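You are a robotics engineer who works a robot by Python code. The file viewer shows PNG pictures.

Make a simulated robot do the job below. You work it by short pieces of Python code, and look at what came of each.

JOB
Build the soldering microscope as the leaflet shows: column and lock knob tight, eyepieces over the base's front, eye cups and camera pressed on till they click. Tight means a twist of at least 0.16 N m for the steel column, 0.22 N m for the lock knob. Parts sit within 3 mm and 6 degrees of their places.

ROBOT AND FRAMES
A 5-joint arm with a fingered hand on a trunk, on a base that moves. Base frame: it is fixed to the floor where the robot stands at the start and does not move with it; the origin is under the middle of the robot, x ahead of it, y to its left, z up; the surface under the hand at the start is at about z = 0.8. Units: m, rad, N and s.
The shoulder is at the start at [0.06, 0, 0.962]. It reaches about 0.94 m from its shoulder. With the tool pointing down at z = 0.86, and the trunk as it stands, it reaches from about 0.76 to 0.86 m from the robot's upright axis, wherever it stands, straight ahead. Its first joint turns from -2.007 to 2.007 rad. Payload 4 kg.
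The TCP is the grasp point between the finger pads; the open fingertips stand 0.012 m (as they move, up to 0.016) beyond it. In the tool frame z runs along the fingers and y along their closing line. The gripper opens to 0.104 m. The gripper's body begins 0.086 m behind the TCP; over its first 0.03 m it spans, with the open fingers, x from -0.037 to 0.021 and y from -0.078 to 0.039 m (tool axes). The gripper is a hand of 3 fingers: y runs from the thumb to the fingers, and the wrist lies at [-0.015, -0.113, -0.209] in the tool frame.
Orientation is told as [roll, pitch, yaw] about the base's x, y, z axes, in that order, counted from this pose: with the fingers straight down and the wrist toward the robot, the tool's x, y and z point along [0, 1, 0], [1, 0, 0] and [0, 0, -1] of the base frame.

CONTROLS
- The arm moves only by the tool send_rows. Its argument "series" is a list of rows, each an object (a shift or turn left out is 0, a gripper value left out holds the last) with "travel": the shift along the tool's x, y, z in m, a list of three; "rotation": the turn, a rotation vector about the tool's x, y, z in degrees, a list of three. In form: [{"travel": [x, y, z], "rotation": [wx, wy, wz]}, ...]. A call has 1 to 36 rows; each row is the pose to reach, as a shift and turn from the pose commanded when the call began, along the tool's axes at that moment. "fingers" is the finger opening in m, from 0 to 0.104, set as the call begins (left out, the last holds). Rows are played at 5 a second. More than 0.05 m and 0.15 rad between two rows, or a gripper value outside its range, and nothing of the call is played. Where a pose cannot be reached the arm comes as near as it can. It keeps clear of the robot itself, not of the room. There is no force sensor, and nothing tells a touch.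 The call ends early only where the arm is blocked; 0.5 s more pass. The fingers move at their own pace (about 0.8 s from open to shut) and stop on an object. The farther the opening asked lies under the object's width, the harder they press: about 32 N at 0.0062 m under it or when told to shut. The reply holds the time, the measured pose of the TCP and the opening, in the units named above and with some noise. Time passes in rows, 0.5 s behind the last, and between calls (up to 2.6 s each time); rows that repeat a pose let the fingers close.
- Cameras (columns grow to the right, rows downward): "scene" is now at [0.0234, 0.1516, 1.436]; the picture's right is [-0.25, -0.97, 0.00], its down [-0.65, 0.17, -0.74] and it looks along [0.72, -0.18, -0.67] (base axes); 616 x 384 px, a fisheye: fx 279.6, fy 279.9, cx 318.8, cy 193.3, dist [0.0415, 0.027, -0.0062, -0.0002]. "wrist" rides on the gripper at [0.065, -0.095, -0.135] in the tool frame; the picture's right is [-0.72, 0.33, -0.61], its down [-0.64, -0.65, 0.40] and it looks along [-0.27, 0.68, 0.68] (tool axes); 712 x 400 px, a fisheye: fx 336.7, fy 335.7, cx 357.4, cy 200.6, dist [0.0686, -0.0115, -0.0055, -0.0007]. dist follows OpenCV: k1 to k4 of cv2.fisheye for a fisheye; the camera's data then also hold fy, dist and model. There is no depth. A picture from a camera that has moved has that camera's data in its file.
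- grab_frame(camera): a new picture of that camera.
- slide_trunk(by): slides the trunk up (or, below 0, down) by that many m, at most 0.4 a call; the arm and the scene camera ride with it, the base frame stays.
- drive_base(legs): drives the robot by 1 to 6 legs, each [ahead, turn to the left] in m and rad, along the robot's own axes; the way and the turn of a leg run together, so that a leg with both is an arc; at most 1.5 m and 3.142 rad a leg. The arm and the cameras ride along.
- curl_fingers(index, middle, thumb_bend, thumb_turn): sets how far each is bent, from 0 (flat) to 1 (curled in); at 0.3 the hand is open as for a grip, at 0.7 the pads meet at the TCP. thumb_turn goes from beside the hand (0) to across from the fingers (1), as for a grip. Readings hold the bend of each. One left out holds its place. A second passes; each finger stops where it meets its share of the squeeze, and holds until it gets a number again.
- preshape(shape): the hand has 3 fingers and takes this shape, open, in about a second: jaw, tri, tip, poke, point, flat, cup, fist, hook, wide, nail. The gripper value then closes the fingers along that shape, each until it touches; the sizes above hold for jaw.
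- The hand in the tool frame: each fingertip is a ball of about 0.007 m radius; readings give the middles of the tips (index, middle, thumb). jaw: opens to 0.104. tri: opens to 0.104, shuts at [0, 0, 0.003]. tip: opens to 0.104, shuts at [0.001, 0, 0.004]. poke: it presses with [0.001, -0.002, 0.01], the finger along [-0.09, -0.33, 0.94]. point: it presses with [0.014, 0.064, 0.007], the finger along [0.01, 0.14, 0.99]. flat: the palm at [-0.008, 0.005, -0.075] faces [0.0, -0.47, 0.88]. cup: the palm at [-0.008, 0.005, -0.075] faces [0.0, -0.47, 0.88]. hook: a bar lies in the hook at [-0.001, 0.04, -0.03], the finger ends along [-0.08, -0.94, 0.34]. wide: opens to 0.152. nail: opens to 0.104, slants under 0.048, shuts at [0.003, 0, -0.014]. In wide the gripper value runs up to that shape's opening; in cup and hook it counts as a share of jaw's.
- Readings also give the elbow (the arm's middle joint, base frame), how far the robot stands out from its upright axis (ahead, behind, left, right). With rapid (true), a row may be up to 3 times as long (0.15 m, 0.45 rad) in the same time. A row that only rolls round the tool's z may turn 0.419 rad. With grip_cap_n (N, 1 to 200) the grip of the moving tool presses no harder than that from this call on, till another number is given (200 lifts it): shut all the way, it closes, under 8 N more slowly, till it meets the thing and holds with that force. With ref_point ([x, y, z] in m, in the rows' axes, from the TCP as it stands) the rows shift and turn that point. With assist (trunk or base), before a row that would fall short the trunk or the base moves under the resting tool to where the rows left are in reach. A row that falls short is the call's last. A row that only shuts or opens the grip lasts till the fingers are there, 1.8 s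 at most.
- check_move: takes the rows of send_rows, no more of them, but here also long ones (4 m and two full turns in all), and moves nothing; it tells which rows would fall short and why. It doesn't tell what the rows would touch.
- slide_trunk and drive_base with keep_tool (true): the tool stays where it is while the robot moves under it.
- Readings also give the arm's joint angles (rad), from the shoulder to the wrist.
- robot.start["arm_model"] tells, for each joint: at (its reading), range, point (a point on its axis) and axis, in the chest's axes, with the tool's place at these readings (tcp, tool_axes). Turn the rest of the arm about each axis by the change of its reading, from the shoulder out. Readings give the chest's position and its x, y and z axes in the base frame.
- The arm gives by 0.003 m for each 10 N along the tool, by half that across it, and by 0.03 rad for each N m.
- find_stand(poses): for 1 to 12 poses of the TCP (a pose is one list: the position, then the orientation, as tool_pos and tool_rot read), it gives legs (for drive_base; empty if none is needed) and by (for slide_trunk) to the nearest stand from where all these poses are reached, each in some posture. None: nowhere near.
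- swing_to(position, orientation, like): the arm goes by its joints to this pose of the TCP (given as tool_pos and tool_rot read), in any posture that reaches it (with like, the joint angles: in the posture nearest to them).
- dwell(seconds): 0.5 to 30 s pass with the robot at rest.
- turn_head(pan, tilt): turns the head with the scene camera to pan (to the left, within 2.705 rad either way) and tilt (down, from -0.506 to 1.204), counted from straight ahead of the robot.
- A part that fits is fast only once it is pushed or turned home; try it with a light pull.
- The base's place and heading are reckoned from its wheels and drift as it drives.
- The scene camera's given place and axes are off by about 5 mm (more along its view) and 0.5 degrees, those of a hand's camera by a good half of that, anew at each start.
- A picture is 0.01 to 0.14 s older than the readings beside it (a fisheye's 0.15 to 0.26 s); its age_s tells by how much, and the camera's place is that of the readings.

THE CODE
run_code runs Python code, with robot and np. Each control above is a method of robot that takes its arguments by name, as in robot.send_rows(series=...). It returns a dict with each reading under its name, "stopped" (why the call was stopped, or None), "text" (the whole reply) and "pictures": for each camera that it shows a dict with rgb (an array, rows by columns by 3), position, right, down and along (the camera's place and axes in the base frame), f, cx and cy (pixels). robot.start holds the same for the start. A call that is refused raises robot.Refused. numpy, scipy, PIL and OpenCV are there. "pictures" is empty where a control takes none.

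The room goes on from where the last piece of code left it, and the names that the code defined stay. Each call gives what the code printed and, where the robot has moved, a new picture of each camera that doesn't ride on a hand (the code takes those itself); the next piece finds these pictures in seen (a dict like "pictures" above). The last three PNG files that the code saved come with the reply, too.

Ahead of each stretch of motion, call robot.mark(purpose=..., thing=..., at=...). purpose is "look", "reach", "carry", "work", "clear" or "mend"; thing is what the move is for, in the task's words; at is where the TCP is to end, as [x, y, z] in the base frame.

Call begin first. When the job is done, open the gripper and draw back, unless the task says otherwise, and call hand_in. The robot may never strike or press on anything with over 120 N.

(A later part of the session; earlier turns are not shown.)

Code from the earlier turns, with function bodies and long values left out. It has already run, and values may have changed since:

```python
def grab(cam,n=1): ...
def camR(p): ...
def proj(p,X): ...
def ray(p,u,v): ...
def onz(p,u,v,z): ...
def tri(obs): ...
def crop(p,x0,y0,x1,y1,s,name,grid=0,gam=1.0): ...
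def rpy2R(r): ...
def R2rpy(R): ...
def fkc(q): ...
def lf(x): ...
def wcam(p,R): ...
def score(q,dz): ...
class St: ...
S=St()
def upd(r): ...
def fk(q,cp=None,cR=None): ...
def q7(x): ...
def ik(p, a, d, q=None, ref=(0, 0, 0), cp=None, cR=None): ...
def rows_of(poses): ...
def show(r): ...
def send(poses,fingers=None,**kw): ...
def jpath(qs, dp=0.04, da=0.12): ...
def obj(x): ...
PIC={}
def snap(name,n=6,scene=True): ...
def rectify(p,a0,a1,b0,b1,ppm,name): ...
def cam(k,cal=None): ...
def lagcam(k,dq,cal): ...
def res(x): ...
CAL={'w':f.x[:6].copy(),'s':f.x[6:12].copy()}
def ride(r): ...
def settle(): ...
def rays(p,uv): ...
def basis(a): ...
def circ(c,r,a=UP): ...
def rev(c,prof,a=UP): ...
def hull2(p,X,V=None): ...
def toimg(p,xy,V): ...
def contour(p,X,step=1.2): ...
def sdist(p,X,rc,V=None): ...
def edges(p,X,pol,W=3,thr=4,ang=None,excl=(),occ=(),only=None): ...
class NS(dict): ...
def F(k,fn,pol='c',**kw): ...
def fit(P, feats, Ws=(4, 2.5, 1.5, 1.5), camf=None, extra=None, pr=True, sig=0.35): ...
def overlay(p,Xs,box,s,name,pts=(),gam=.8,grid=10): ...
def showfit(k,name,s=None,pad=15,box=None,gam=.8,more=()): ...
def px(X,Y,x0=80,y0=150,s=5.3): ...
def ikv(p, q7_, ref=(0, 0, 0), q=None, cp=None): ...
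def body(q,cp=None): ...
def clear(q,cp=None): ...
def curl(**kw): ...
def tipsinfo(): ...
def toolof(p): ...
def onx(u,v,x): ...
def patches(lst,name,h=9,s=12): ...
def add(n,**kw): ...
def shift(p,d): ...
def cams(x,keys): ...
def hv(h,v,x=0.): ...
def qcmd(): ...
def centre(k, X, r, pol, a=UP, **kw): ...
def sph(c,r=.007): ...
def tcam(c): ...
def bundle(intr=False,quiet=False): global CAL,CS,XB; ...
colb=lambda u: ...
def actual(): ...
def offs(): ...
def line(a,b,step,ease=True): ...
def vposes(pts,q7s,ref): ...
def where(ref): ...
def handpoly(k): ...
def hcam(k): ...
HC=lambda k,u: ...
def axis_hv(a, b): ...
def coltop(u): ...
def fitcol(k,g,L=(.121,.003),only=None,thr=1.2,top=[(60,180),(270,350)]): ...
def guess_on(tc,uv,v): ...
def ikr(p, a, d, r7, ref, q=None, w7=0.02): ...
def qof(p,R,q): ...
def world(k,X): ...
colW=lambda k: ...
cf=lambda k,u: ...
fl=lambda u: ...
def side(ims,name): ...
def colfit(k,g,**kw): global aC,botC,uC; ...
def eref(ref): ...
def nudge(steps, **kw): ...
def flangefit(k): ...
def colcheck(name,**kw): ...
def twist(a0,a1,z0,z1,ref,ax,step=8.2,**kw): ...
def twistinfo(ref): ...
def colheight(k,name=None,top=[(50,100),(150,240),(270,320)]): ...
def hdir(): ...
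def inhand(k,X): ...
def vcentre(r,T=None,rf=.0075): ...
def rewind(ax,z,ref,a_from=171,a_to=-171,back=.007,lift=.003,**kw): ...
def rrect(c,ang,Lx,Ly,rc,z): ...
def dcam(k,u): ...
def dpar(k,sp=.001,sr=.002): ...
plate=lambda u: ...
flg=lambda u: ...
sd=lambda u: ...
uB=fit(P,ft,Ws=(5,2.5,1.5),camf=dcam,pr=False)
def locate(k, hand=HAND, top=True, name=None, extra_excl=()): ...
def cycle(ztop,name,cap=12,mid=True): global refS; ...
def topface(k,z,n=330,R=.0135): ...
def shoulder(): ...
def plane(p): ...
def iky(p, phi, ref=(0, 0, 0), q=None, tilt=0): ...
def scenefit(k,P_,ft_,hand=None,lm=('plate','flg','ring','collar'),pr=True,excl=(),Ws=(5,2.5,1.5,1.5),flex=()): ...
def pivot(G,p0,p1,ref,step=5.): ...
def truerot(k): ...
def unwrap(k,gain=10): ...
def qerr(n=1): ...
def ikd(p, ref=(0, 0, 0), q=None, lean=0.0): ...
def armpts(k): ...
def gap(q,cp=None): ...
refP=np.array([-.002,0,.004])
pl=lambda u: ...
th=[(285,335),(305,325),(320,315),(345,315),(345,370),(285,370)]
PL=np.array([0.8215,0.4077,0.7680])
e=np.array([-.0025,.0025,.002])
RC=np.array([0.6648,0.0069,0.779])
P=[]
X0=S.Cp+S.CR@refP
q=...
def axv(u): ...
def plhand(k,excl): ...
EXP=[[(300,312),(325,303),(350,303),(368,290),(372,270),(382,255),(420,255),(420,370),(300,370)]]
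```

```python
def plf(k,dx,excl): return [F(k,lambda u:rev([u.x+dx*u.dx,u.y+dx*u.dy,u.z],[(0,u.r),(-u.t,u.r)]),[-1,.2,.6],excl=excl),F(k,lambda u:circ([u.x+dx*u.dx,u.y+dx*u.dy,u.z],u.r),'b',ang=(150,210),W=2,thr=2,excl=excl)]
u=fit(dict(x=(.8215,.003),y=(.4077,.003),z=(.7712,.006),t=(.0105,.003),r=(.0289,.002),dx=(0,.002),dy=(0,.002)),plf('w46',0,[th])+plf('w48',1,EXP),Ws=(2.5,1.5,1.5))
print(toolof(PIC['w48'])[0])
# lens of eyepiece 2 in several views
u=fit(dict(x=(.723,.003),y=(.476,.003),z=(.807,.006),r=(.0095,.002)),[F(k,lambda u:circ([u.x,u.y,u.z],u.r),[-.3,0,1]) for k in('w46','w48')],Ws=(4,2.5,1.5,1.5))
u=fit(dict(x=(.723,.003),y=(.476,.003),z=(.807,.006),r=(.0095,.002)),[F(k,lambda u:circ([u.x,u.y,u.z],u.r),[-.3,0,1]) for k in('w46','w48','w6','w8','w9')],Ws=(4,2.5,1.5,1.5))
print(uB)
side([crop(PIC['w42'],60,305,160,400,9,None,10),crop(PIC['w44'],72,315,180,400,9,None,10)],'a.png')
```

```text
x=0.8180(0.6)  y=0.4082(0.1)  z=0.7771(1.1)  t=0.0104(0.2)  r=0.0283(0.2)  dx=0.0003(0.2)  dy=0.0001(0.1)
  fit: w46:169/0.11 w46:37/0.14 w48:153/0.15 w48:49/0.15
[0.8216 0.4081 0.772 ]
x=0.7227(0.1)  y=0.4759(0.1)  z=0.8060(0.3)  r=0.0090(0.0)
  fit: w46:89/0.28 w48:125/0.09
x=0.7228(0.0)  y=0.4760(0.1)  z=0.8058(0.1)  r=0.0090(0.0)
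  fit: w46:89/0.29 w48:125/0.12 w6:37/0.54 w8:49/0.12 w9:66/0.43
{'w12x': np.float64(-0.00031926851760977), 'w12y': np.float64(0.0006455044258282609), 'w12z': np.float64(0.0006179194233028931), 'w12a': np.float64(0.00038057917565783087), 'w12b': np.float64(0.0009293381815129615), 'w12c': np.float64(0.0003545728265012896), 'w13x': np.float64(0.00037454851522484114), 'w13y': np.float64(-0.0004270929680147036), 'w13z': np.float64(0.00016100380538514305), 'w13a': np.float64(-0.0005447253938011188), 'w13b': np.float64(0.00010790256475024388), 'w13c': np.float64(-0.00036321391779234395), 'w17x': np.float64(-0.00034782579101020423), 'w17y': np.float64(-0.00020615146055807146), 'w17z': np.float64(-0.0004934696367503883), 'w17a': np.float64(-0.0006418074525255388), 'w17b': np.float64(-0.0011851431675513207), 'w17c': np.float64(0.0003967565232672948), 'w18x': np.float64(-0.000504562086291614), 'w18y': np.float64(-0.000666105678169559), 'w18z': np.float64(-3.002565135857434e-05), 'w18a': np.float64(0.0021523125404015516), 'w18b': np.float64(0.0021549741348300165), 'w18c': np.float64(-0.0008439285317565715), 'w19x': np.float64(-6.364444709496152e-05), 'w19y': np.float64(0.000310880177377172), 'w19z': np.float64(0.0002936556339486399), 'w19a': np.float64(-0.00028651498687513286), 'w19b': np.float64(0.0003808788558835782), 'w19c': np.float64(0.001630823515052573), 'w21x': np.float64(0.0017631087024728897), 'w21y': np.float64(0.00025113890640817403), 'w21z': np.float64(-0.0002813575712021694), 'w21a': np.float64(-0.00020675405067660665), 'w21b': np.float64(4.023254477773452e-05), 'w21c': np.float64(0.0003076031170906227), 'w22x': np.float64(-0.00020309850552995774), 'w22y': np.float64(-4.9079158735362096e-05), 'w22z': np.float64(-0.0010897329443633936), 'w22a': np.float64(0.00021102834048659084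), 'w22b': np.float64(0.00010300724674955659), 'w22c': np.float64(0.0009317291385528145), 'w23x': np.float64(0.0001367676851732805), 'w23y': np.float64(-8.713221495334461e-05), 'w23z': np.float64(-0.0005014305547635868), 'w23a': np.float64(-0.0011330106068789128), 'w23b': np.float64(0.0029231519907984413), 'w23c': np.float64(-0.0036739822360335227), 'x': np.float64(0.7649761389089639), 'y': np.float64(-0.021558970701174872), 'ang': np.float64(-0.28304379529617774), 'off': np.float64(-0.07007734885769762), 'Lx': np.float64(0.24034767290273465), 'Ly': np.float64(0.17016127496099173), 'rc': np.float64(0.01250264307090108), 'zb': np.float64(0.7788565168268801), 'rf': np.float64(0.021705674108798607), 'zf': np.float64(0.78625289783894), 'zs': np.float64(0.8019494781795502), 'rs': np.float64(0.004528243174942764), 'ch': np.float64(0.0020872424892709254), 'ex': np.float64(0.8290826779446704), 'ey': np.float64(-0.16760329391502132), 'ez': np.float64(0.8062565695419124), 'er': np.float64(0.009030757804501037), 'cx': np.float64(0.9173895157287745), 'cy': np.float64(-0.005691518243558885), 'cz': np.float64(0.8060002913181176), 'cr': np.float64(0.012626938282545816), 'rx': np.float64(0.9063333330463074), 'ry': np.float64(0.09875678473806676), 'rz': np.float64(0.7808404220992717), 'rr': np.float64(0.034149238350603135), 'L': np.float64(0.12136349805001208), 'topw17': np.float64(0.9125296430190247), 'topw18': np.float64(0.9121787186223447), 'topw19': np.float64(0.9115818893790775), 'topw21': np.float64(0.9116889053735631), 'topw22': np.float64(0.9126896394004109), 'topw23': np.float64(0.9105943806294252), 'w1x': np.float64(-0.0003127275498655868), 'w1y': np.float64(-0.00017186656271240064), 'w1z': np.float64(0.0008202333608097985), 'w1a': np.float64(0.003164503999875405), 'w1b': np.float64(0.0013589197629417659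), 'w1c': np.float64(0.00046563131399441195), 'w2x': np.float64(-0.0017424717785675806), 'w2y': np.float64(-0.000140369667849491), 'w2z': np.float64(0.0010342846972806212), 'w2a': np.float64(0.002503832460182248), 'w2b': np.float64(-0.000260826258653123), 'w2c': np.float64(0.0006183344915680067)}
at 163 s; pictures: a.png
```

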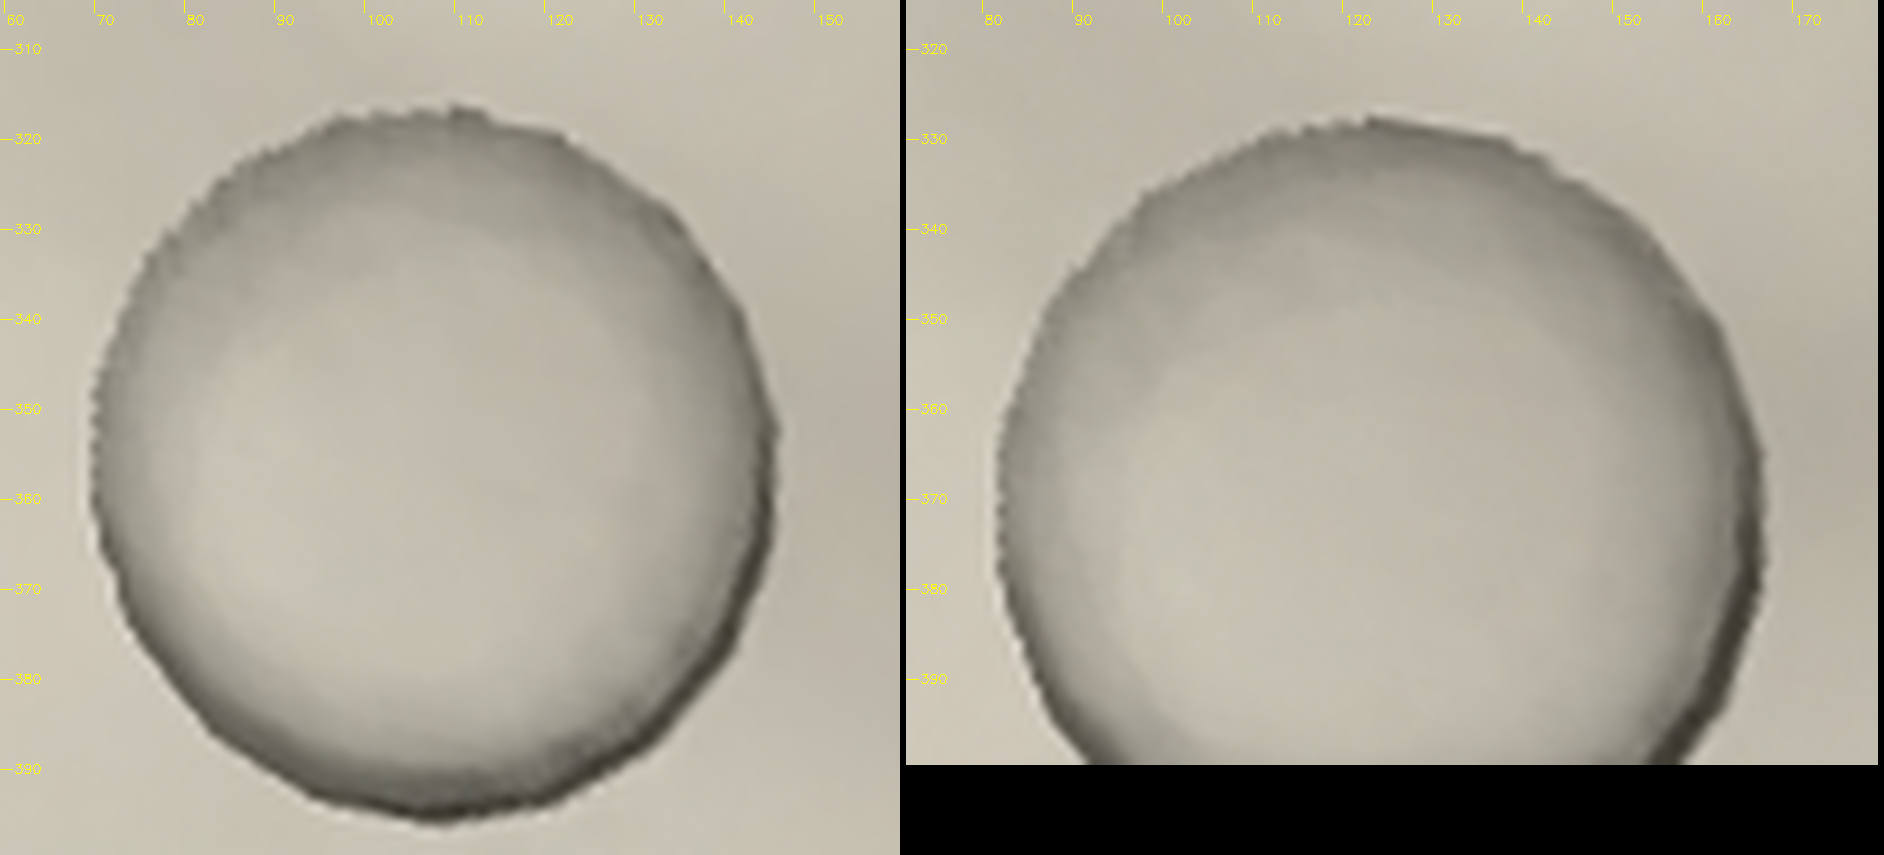

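```python
for k in('w42','w44'):
    u=scenefit(k,dict(a=(.6648,.003),b=(.0069,.003),r=(.0295,.002)),[F(k,lambda u:circ([u.a,u.b,u.zb],u.r),'d',thr=3)],hand=[(295,330),(330,230),(370,170),(430,125),(712,125),(712,400),(440,400),(440,360),(340,360)])
refL=np.array([.0002,-.0007,.0083])   # middle of the plate's underside
COL=np.array([.7651,-.0217])
def handpts(open_=.06):
    y=open_/2+.007
    return [(np.array(x),r) for x,r in[((.006,y,.004),.008),((-.011,y,.004),.008),((0,-y,.003),.008),((.006,y+.012,-.025),.01),((-.011,y+.012,-.025),.01),((.006,y/2+.03,-.055),.013),((-.011,y/2+.03,-.055),.013),((0,-y-.008,-.03),.012),((0,-y/2-.028,-.06),.017),((-.005,.02,-.09),.025)]]
def coldist(p,R,open_=.06,top=.921,r0=.0125):
    d=[]
    for x,r in handpts(open_):
        X=p+R@x;d.append(np.hypot(max(np.linalg.norm(X[:2]-COL)-r0,0),max(X[2]-top,0))-r)
    return min(d)
q0=qcmd()
W=[q0,ikd([.835,.37,.905],refL,q0,-.08),ikd([.85,.22,.965],refL,q0,-.1),ikd([.79,.07,.975],refL,q0,-.03),ikd([.705,.012,.96],refL,q0),ikd([.668,.006,.885],refL,q0),ikd(RC+[.002,0,.018],refL,q0,.006)]
P=jpath(W);q=q0
for p,R in P: q=qof(p,R,q);print(p.round(3),q[3].round(2),clear(q),'col %.3f'%coldist(p,R))
```

```text
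w42x=-0.0001(0.3)  w42y=0.0002(0.3)  w42z=0.0001(0.2)  w42a=-0.0018(1.0)  w42b=-0.0004(1.0)  w42c=-0.0019(0.4)  a=0.6641(0.1)  b=0.0078(0.1)  r=0.0291(0.0)
  fit: w42:382/0.08 w42:92/0.12 w42:132/0.08 w42:53/0.11 w42:180/0.14
w44x=0.0008(0.2)  w44y=0.0011(0.2)  w44z=-0.0010(0.2)  w44a=0.0002(1.0)  w44b=0.0008(0.9)  w44c=0.0003(0.3)  a=0.6640(0.1)  b=0.0079(0.1)  r=0.0291(0.1)
  fit: w44:379/0.06 w44:102/0.19 w44:139/0.11 w44:55/0.12 w44:142/0.14
[0.826 0.405 0.834] 1.78 leaflet 0.041 fore | wall 0.088 palm col 0.378
[0.831 0.395 0.871] 1.8 leaflet 0.051 cam | wall 0.081 palm col 0.370
[0.835 0.377 0.904] 1.83 leaflet 0.061 cam | wall 0.076 palm col 0.357
[0.841 0.35  0.93 ] 1.86 leaflet 0.078 cam | wall 0.072 palm col 0.337
[0.847 0.317 0.946] 1.88 leaflet 0.093 cam | wall 0.067 palm col 0.310
[0.852 0.281 0.958] 1.9 leaflet 0.105 cam | wall 0.065 palm col 0.280
[0.853 0.244 0.967] 1.93 leaflet 0.114 cam | wall 0.066 palm col 0.249
[0.85  0.207 0.976] 1.96 leaflet 0.118 cam | wall 0.072 palm col 0.217
[0.842 0.17  0.982] 2.01 leaflet 0.116 cam | wall 0.084 palm col 0.185
[0.83  0.134 0.985] 2.08 leaflet 0.109 cam | wall 0.101 palm col 0.153
[0.813 0.1   0.985] 2.15 leaflet 0.101 cam | wall 0.123 palm col 0.122
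[0.791 0.07  0.983] 2.22 leaflet 0.095 cam | wall 0.149 palm col 0.093
[0.762 0.046 0.978] 2.3 leaflet 0.092 cam | wall 0.181 palm col 0.060
[0.729 0.028 0.971] 2.39 leaflet 0.092 cam | wall 0.215 palm col 0.040
[0.704 0.008 0.966] 2.48 leaflet 0.097 cam | wall 0.247 palm col 0.038
[0.688 0.002 0.932] 2.5 leaflet 0.086 cam | wall 0.264 palm col 0.024
[0.671 0.005 0.898] 2.51 leaflet 0.079 cam | wall 0.279 palm col 0.026
[0.662 0.008 0.862] 2.49 leaflet 0.071 cam | wall 0.287 palm col 0.033
[0.665 0.007 0.824] 2.42 leaflet 0.064 cam | wall 0.285 palm col 0.030
[0.667 0.006 0.805] 2.38 leaflet 0.062 cam | wall 0.283 palm col 0.028
at 163 s; pictures: none, as the robot has not moved
```

```python
RC=np.array([0.6641,0.0078,0.7789])
W[-1]=ikd(RC+[.002,.001,.016],refL,q0,.006);W[-2]=ikd([.668,.008,.885],refL,q0)
P=jpath(W);send(P);settle();snap('50',12);twistinfo(refL)
```

```text
t 167.8 stop None pos [0.6633, 0.0101, 0.8041] rpy [0.004, -0.002, -0.405] open 0.0509 bend [0.5, 0.51, 0.51, 1.0] q [0.414, 0.979, 0.0, 2.386, 0.0, -0.873, 0.005] chest [0.2535, 0.1408, 1.2085] xyh [0.2531, 0.1411, 0.014]
  err mm [-3.3  1.7  0.9] deg [ 0.29  0.13 -0.19]
ref [0.6617 0.0098 0.7963] err mm [-4.4  1.   1.4] rot err mrad [ 3.3  1.9 -1.5] dq7 0.0042
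t 168.3 bend [0.5, 0.51, 0.51, 1.0] open 0.0509 tips [[0.0059, 0.0325, 0.0042], [-0.0107, 0.0315, 0.0043], [0.0, -0.034, 0.0036]] h [ 0.0234  0.0226 -0.0293] v [ 0.0229  0.0224 -0.0176]
at 168 s; pictures: scene, w.png
```

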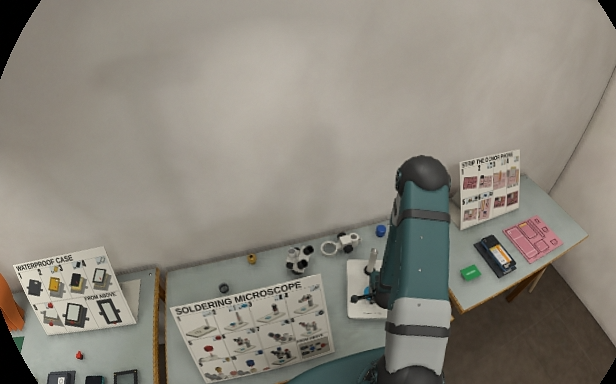

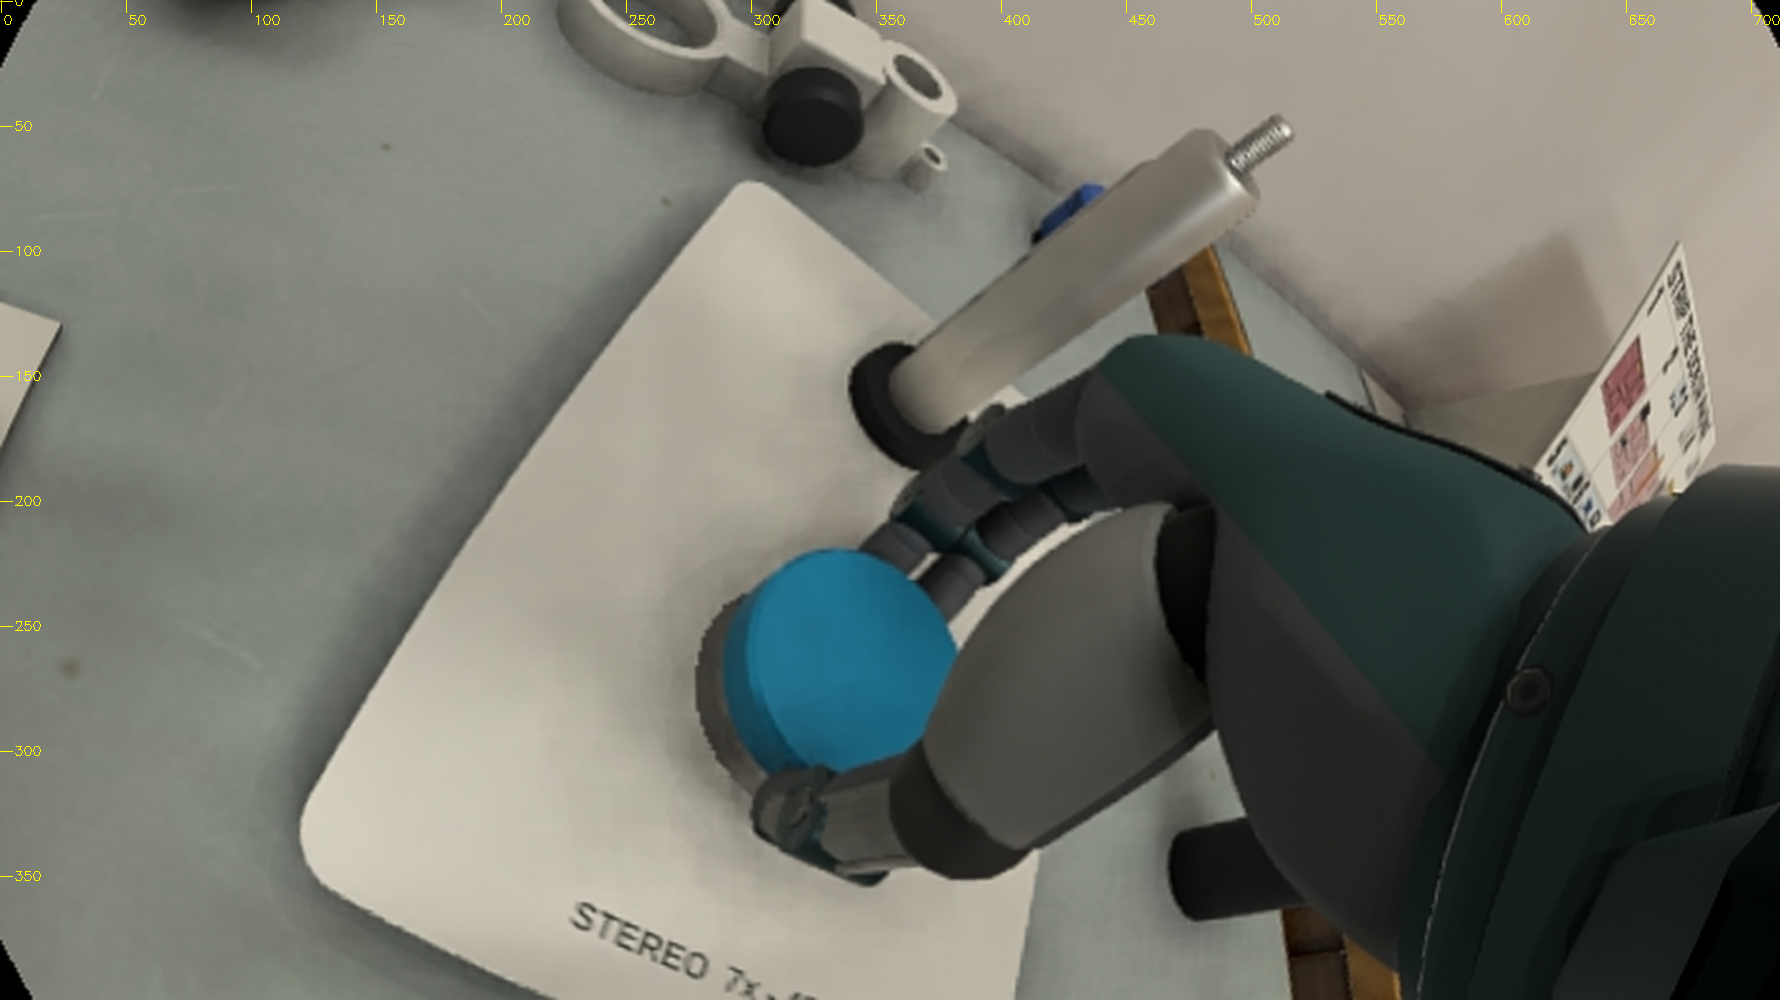

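```python
HP=[(286,262),(300,228),(335,214),(358,185),(385,158),(440,128),(712,128),(712,400),(440,400),(420,345),(385,356),(335,358),(298,335),(298,305)]
def truepose(k,u):
    c_=dcam(k,u);t=tcam(CAL['w']);R=camR(c_)@camR(t).T;return c_['position']-R@t['position'],R
def platecheck(k,rec=True,r=.0288):
    ft=[F(k,lambda u:circ([RC[0],RC[1],u.zb],.0291),'d',thr=3,ang=(125,225),excl=[[(295,305),(330,305),(330,350),(295,350)]])] if rec else []
    u=scenefit(k,{},ft,hand=HP,lm=('plate','flg'));showfit(k,'a.png');p,R=truepose(k,u)
    f2=[F(k,lambda u:rev([u.x,u.y,u.z],[(0,r),(.0103,r)],axv(u)),[-1,.2,.6],excl=EXP),F(k,lambda u:circ([u.x,u.y,u.z],r,axv(u)),'b',ang=(150,210),W=2,thr=1,excl=EXP)]
    h=fit(dict(x=(0,.003),y=(-.0007,.001),z=(-.002,.002),a=(-.02,.03),b=(-.01,.03)),f2,Ws=(2.5,1.5,1.5),camf=HC);showfit(k,'b.png',10,15)
    B=p+R@(np.array([h.x,h.y,h.z])+.0103*axv(h));print('underside - recess mm',((B-RC)*1000).round(2),'tilt',(R@axv(h)).round(3),'tips over base',[((p+R@np.array(t))[2]-.007-RC[2]).round(4) for t in S.r['fingertips']]);return B-RC
d=platecheck('w50')
```

```text
w50x=0.0016(0.1)  w50y=-0.0002(0.2)  w50z=-0.0003(0.2)  w50a=0.0000(1.2)  w50b=0.0008(0.5)  w50c=-0.0007(0.3)
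  fit: w50:531/0.10 w50:57/0.19 w50:66/0.20
x=0.0003(0.2)  y=-0.0018(0.4)  z=-0.0030(0.6)  a=-0.0249(5.8)  b=-0.0080(7.0)
  fit: w50:153/0.18 w50:47/0.22
underside - recess mm [-2.18  2.05 17.96] tilt [-0.014 -0.019 -1.   ] tips over base [np.float64(0.0142), np.float64(0.014), np.float64(0.0146)]
at 168 s; pictures: a.png, b.png
```

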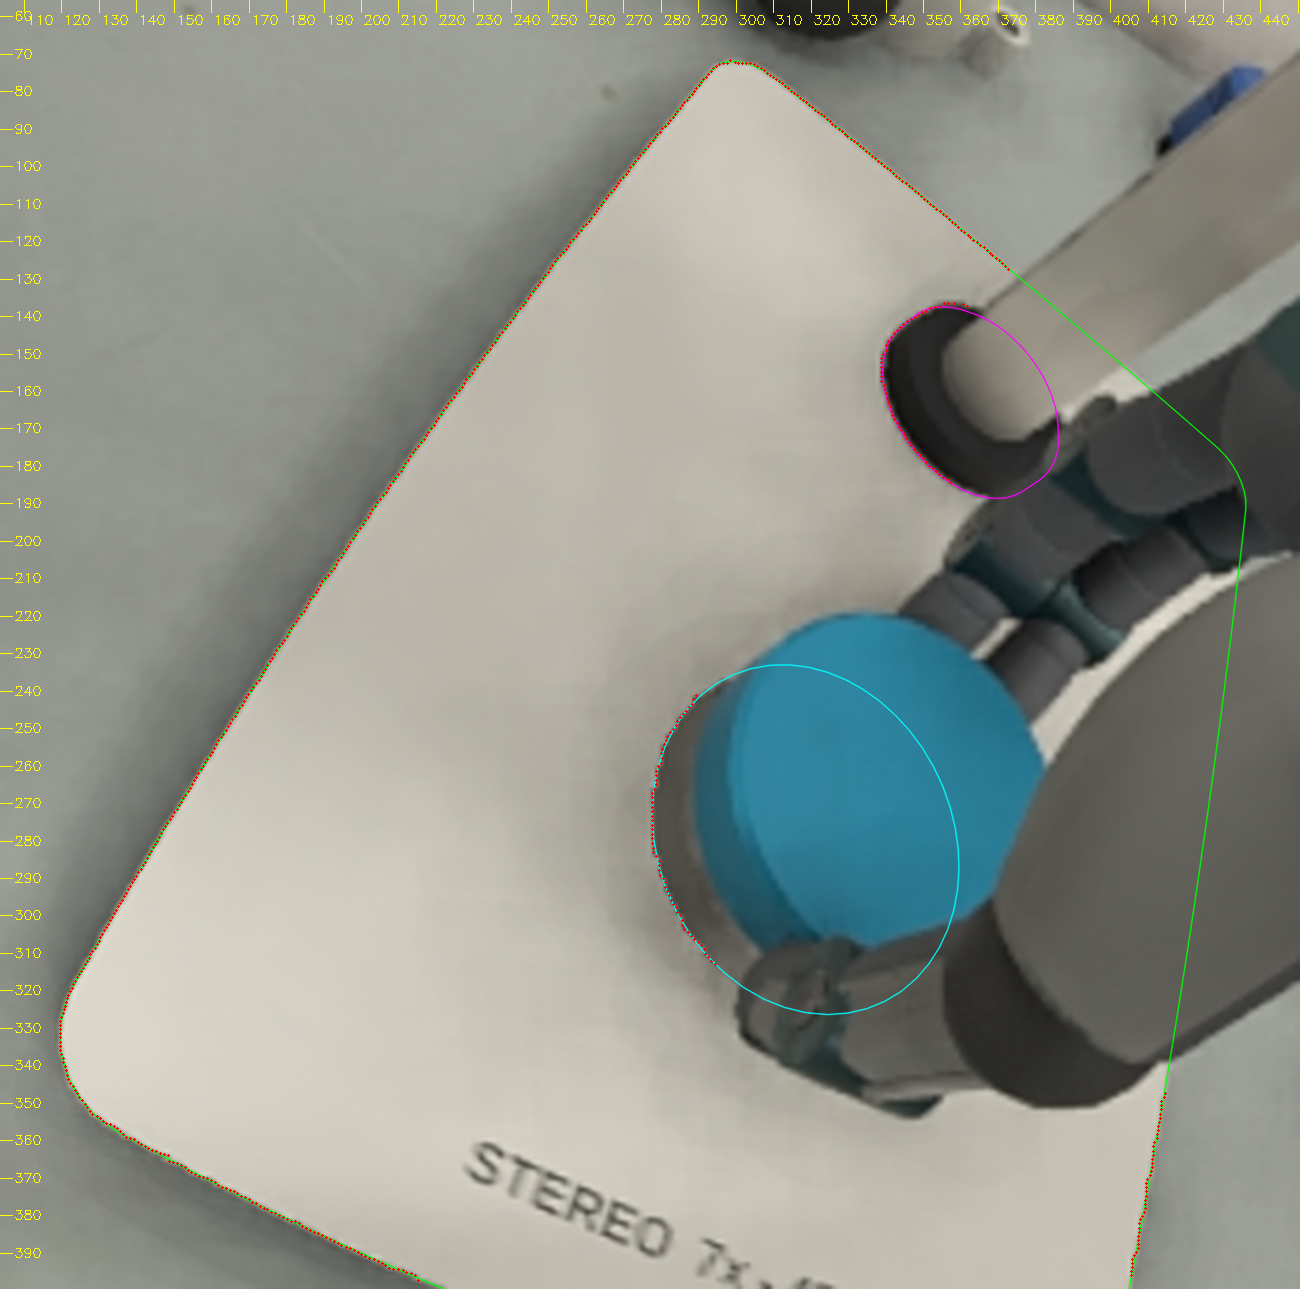

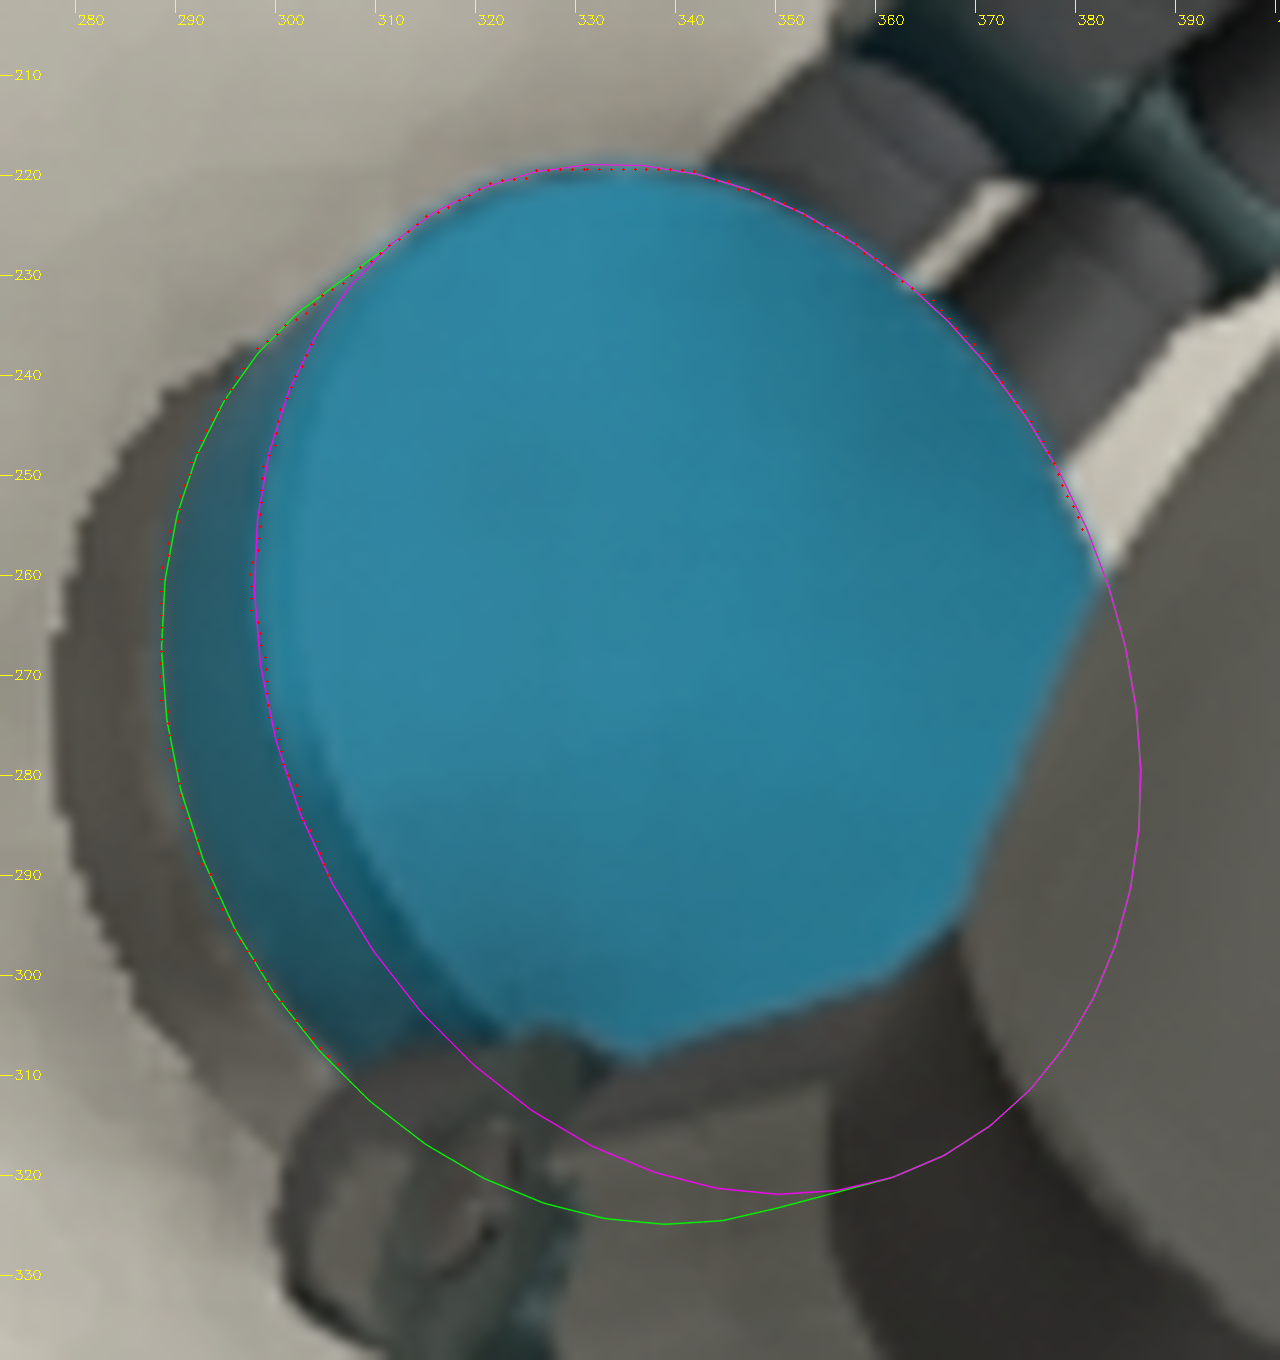

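```python
nudge([[.0015,-.0012,-.006],[.002,-.0018,-.011],[.002,-.0018,-.013]],ref=refL);settle();snap('51',12,False);d=platecheck('w51',False)
```

```text
t 169.1 stop None pos [0.6669, 0.008, 0.792] rpy [0.004, -0.002, -0.405] open 0.0507 bend [0.5, 0.51, 0.51, 1.0] q [0.414, 1.025, 0.0, 2.351, 0.0, -0.881, 0.005] chest [0.2537, 0.1407, 1.2085] xyh [0.2531, 0.1411, 0.014]
  err mm [-1.7  1.4  1.8] deg [ 0.29  0.13 -0.04]
w51x=0.0003(0.1)  w51y=-0.0009(0.2)  w51z=0.0002(0.2)  w51a=0.0001(1.4)  w51b=-0.0011(0.6)  w51c=-0.0013(0.3)
  fit: w51:537/0.09 w51:57/0.16
x=0.0000(0.2)  y=-0.0016(0.4)  z=-0.0026(0.6)  a=-0.0462(5.9)  b=-0.0110(6.9)
  fit: w51:153/0.16 w51:47/0.21
underside - recess mm [ 0.85 -0.2   4.68] tilt [-0.025 -0.038 -0.999] tips over base [np.float64(0.0013), np.float64(0.0011), np.float64(0.0028)]
at 170 s; pictures: scene, w.png, a.png, b.png
```

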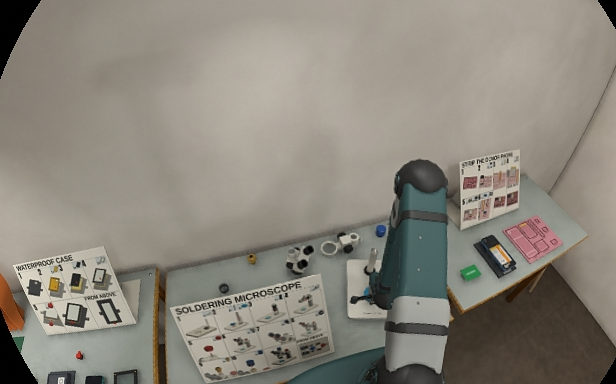

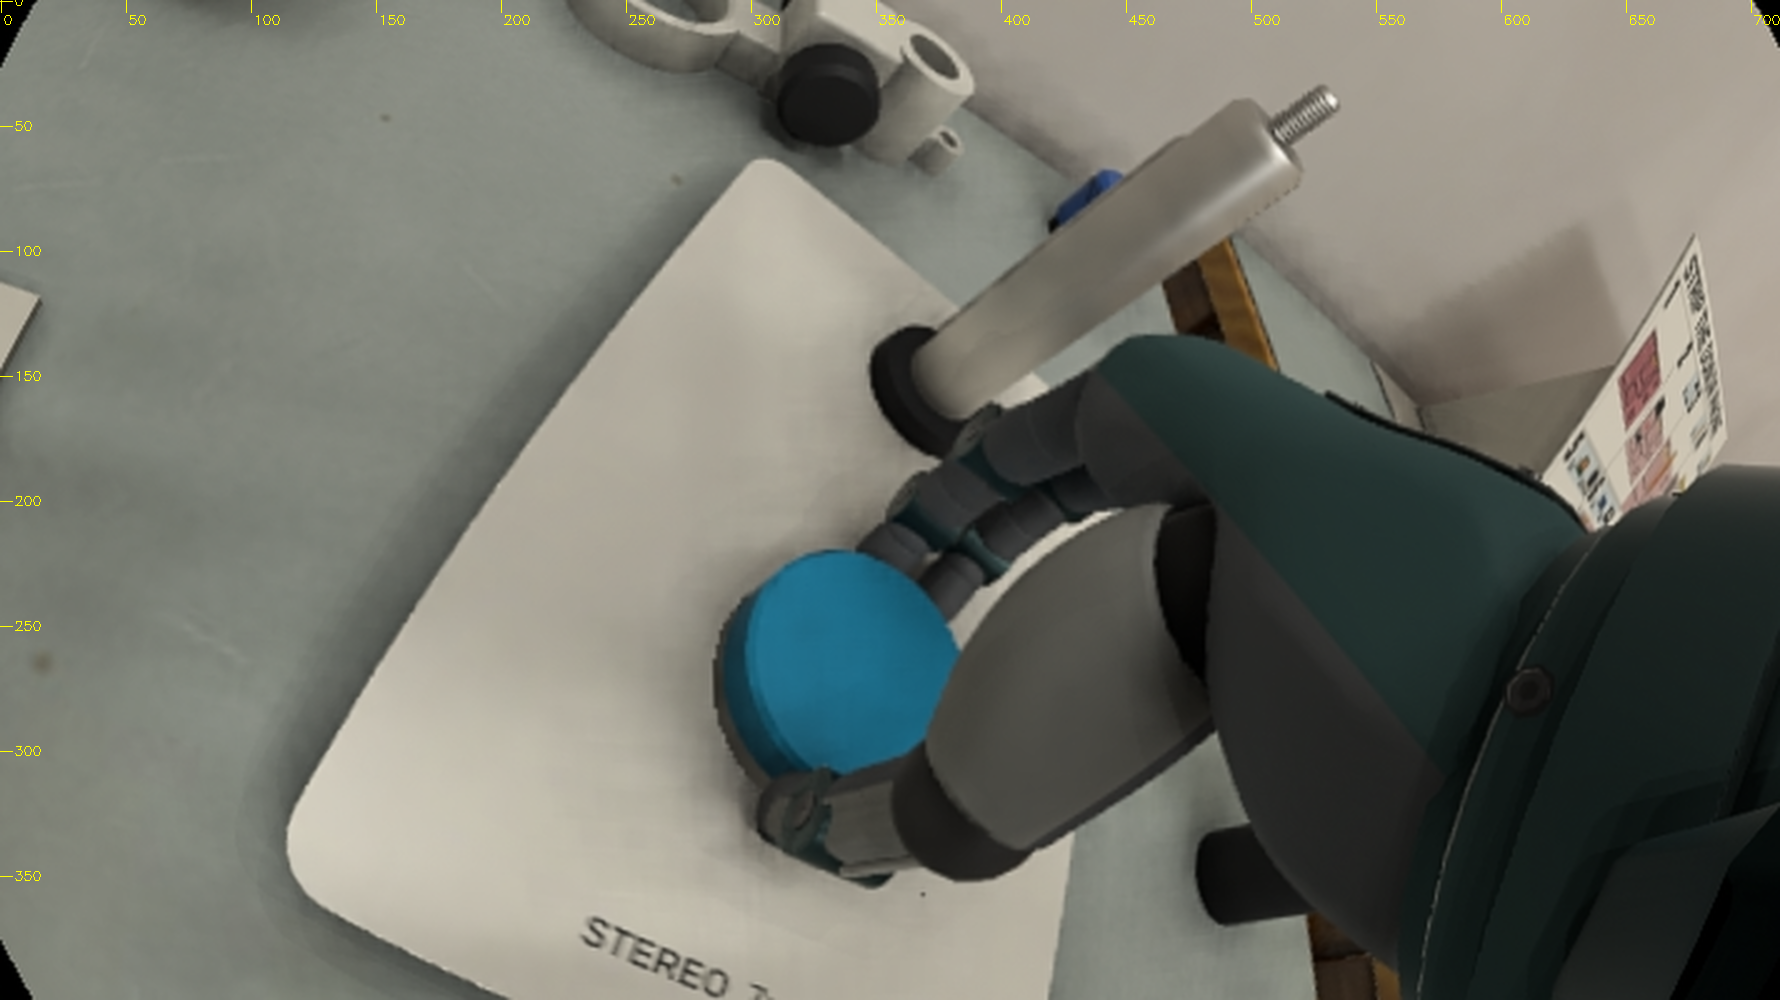

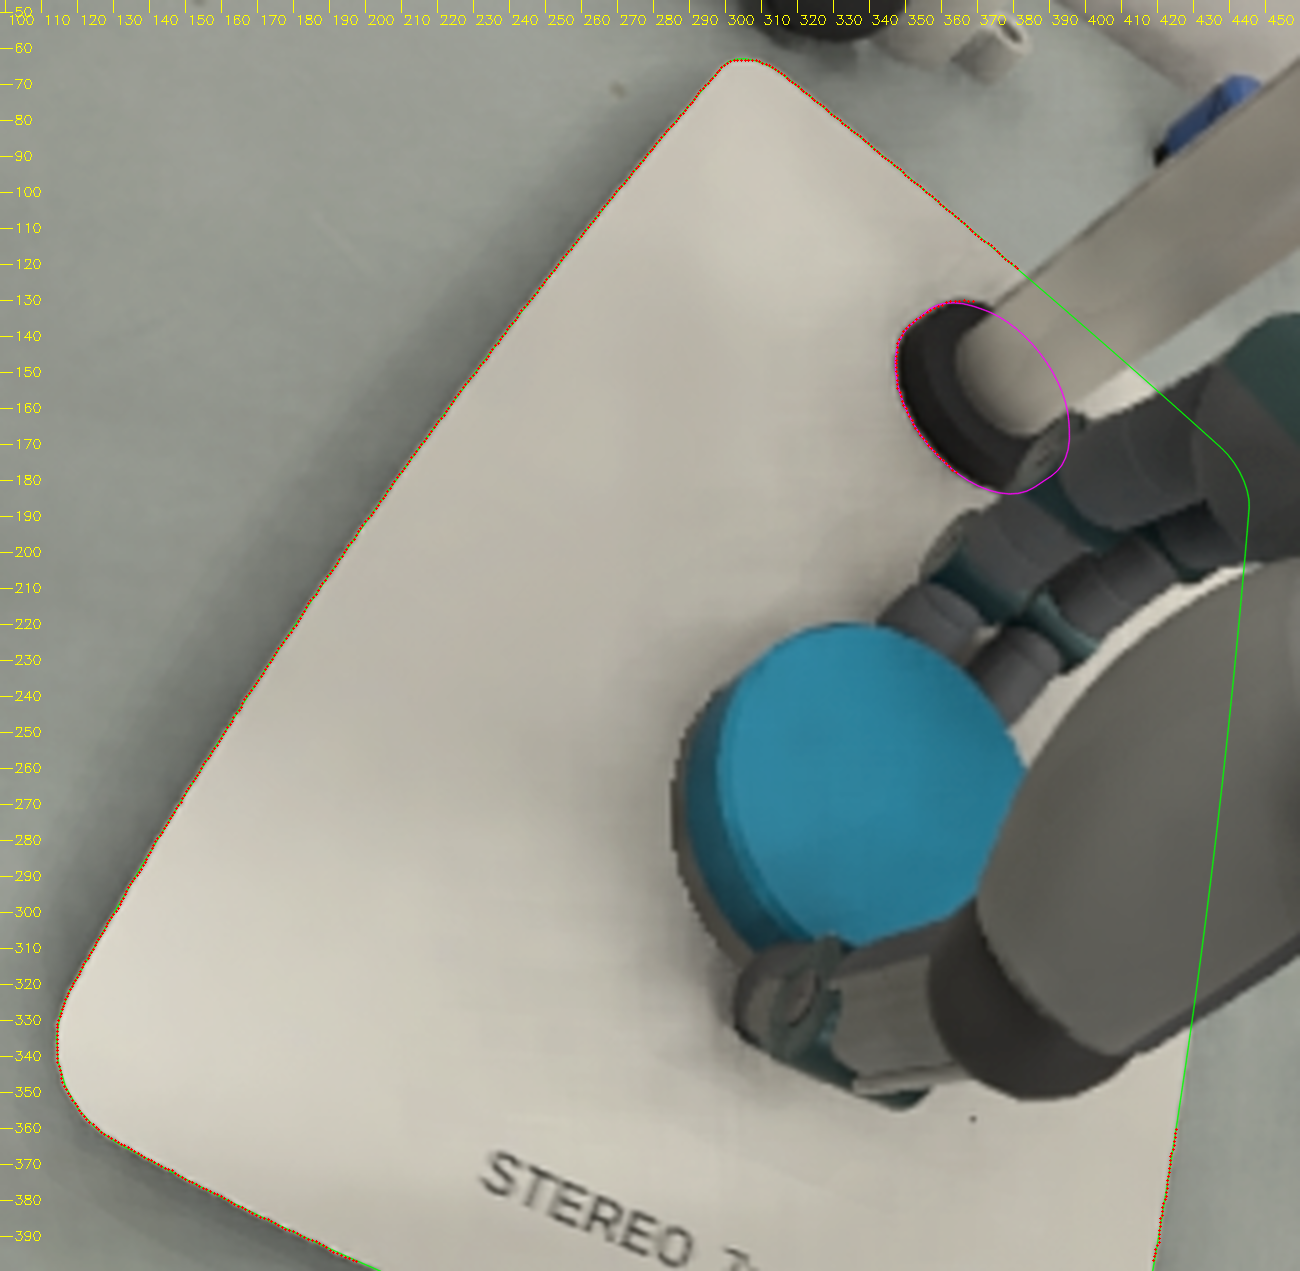

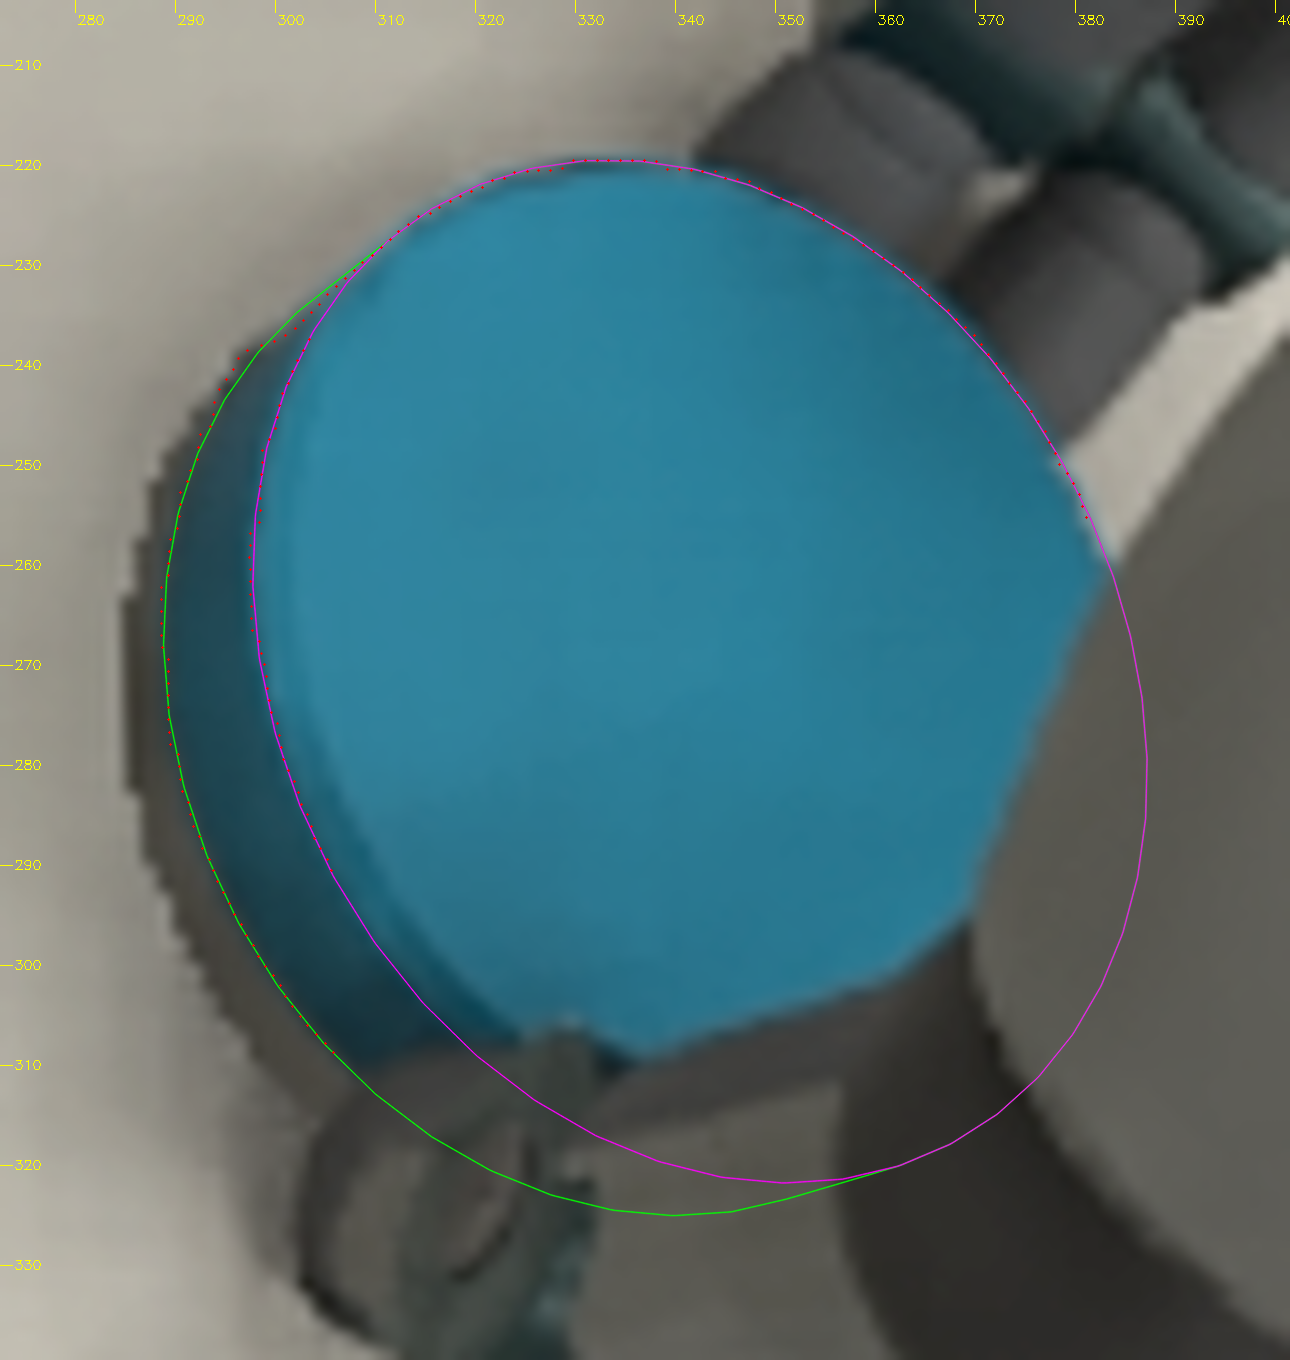

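```python
nudge([[-.0009,.0002,-.0016]],ref=refL);snap('52',12,False);d=platecheck('w52',False)
```

```text
t 170.1 stop None pos [0.6663, 0.0086, 0.7898] rpy [0.004, -0.004, -0.405] open 0.0507 bend [0.5, 0.51, 0.51, 1.0] q [0.414, 1.03, 0.0, 2.351, 0.0, -0.888, 0.005] chest [0.2535, 0.1408, 1.2085] xyh [0.2531, 0.1411, 0.014]
  err mm [-1.4  1.8  1.2] deg [ 0.24  0.02 -0.02]
w52x=0.0008(0.1)  w52y=0.0011(0.2)  w52z=0.0006(0.2)  w52a=-0.0003(1.4)  w52b=0.0011(0.6)  w52c=0.0007(0.3)
  fit: w52:540/0.09 w52:56/0.17
x=0.0000(0.2)  y=-0.0016(0.4)  z=-0.0025(0.6)  a=-0.0464(5.8)  b=-0.0106(7.0)
  fit: w52:151/0.17 w52:47/0.19
underside - recess mm [-0.1  -0.02  4.08] tilt [-0.025 -0.037 -0.999] tips over base [np.float64(0.0007), np.float64(0.0006), np.float64(0.0022)]
at 170 s; pictures: scene, w.png, a.png, b.png
```

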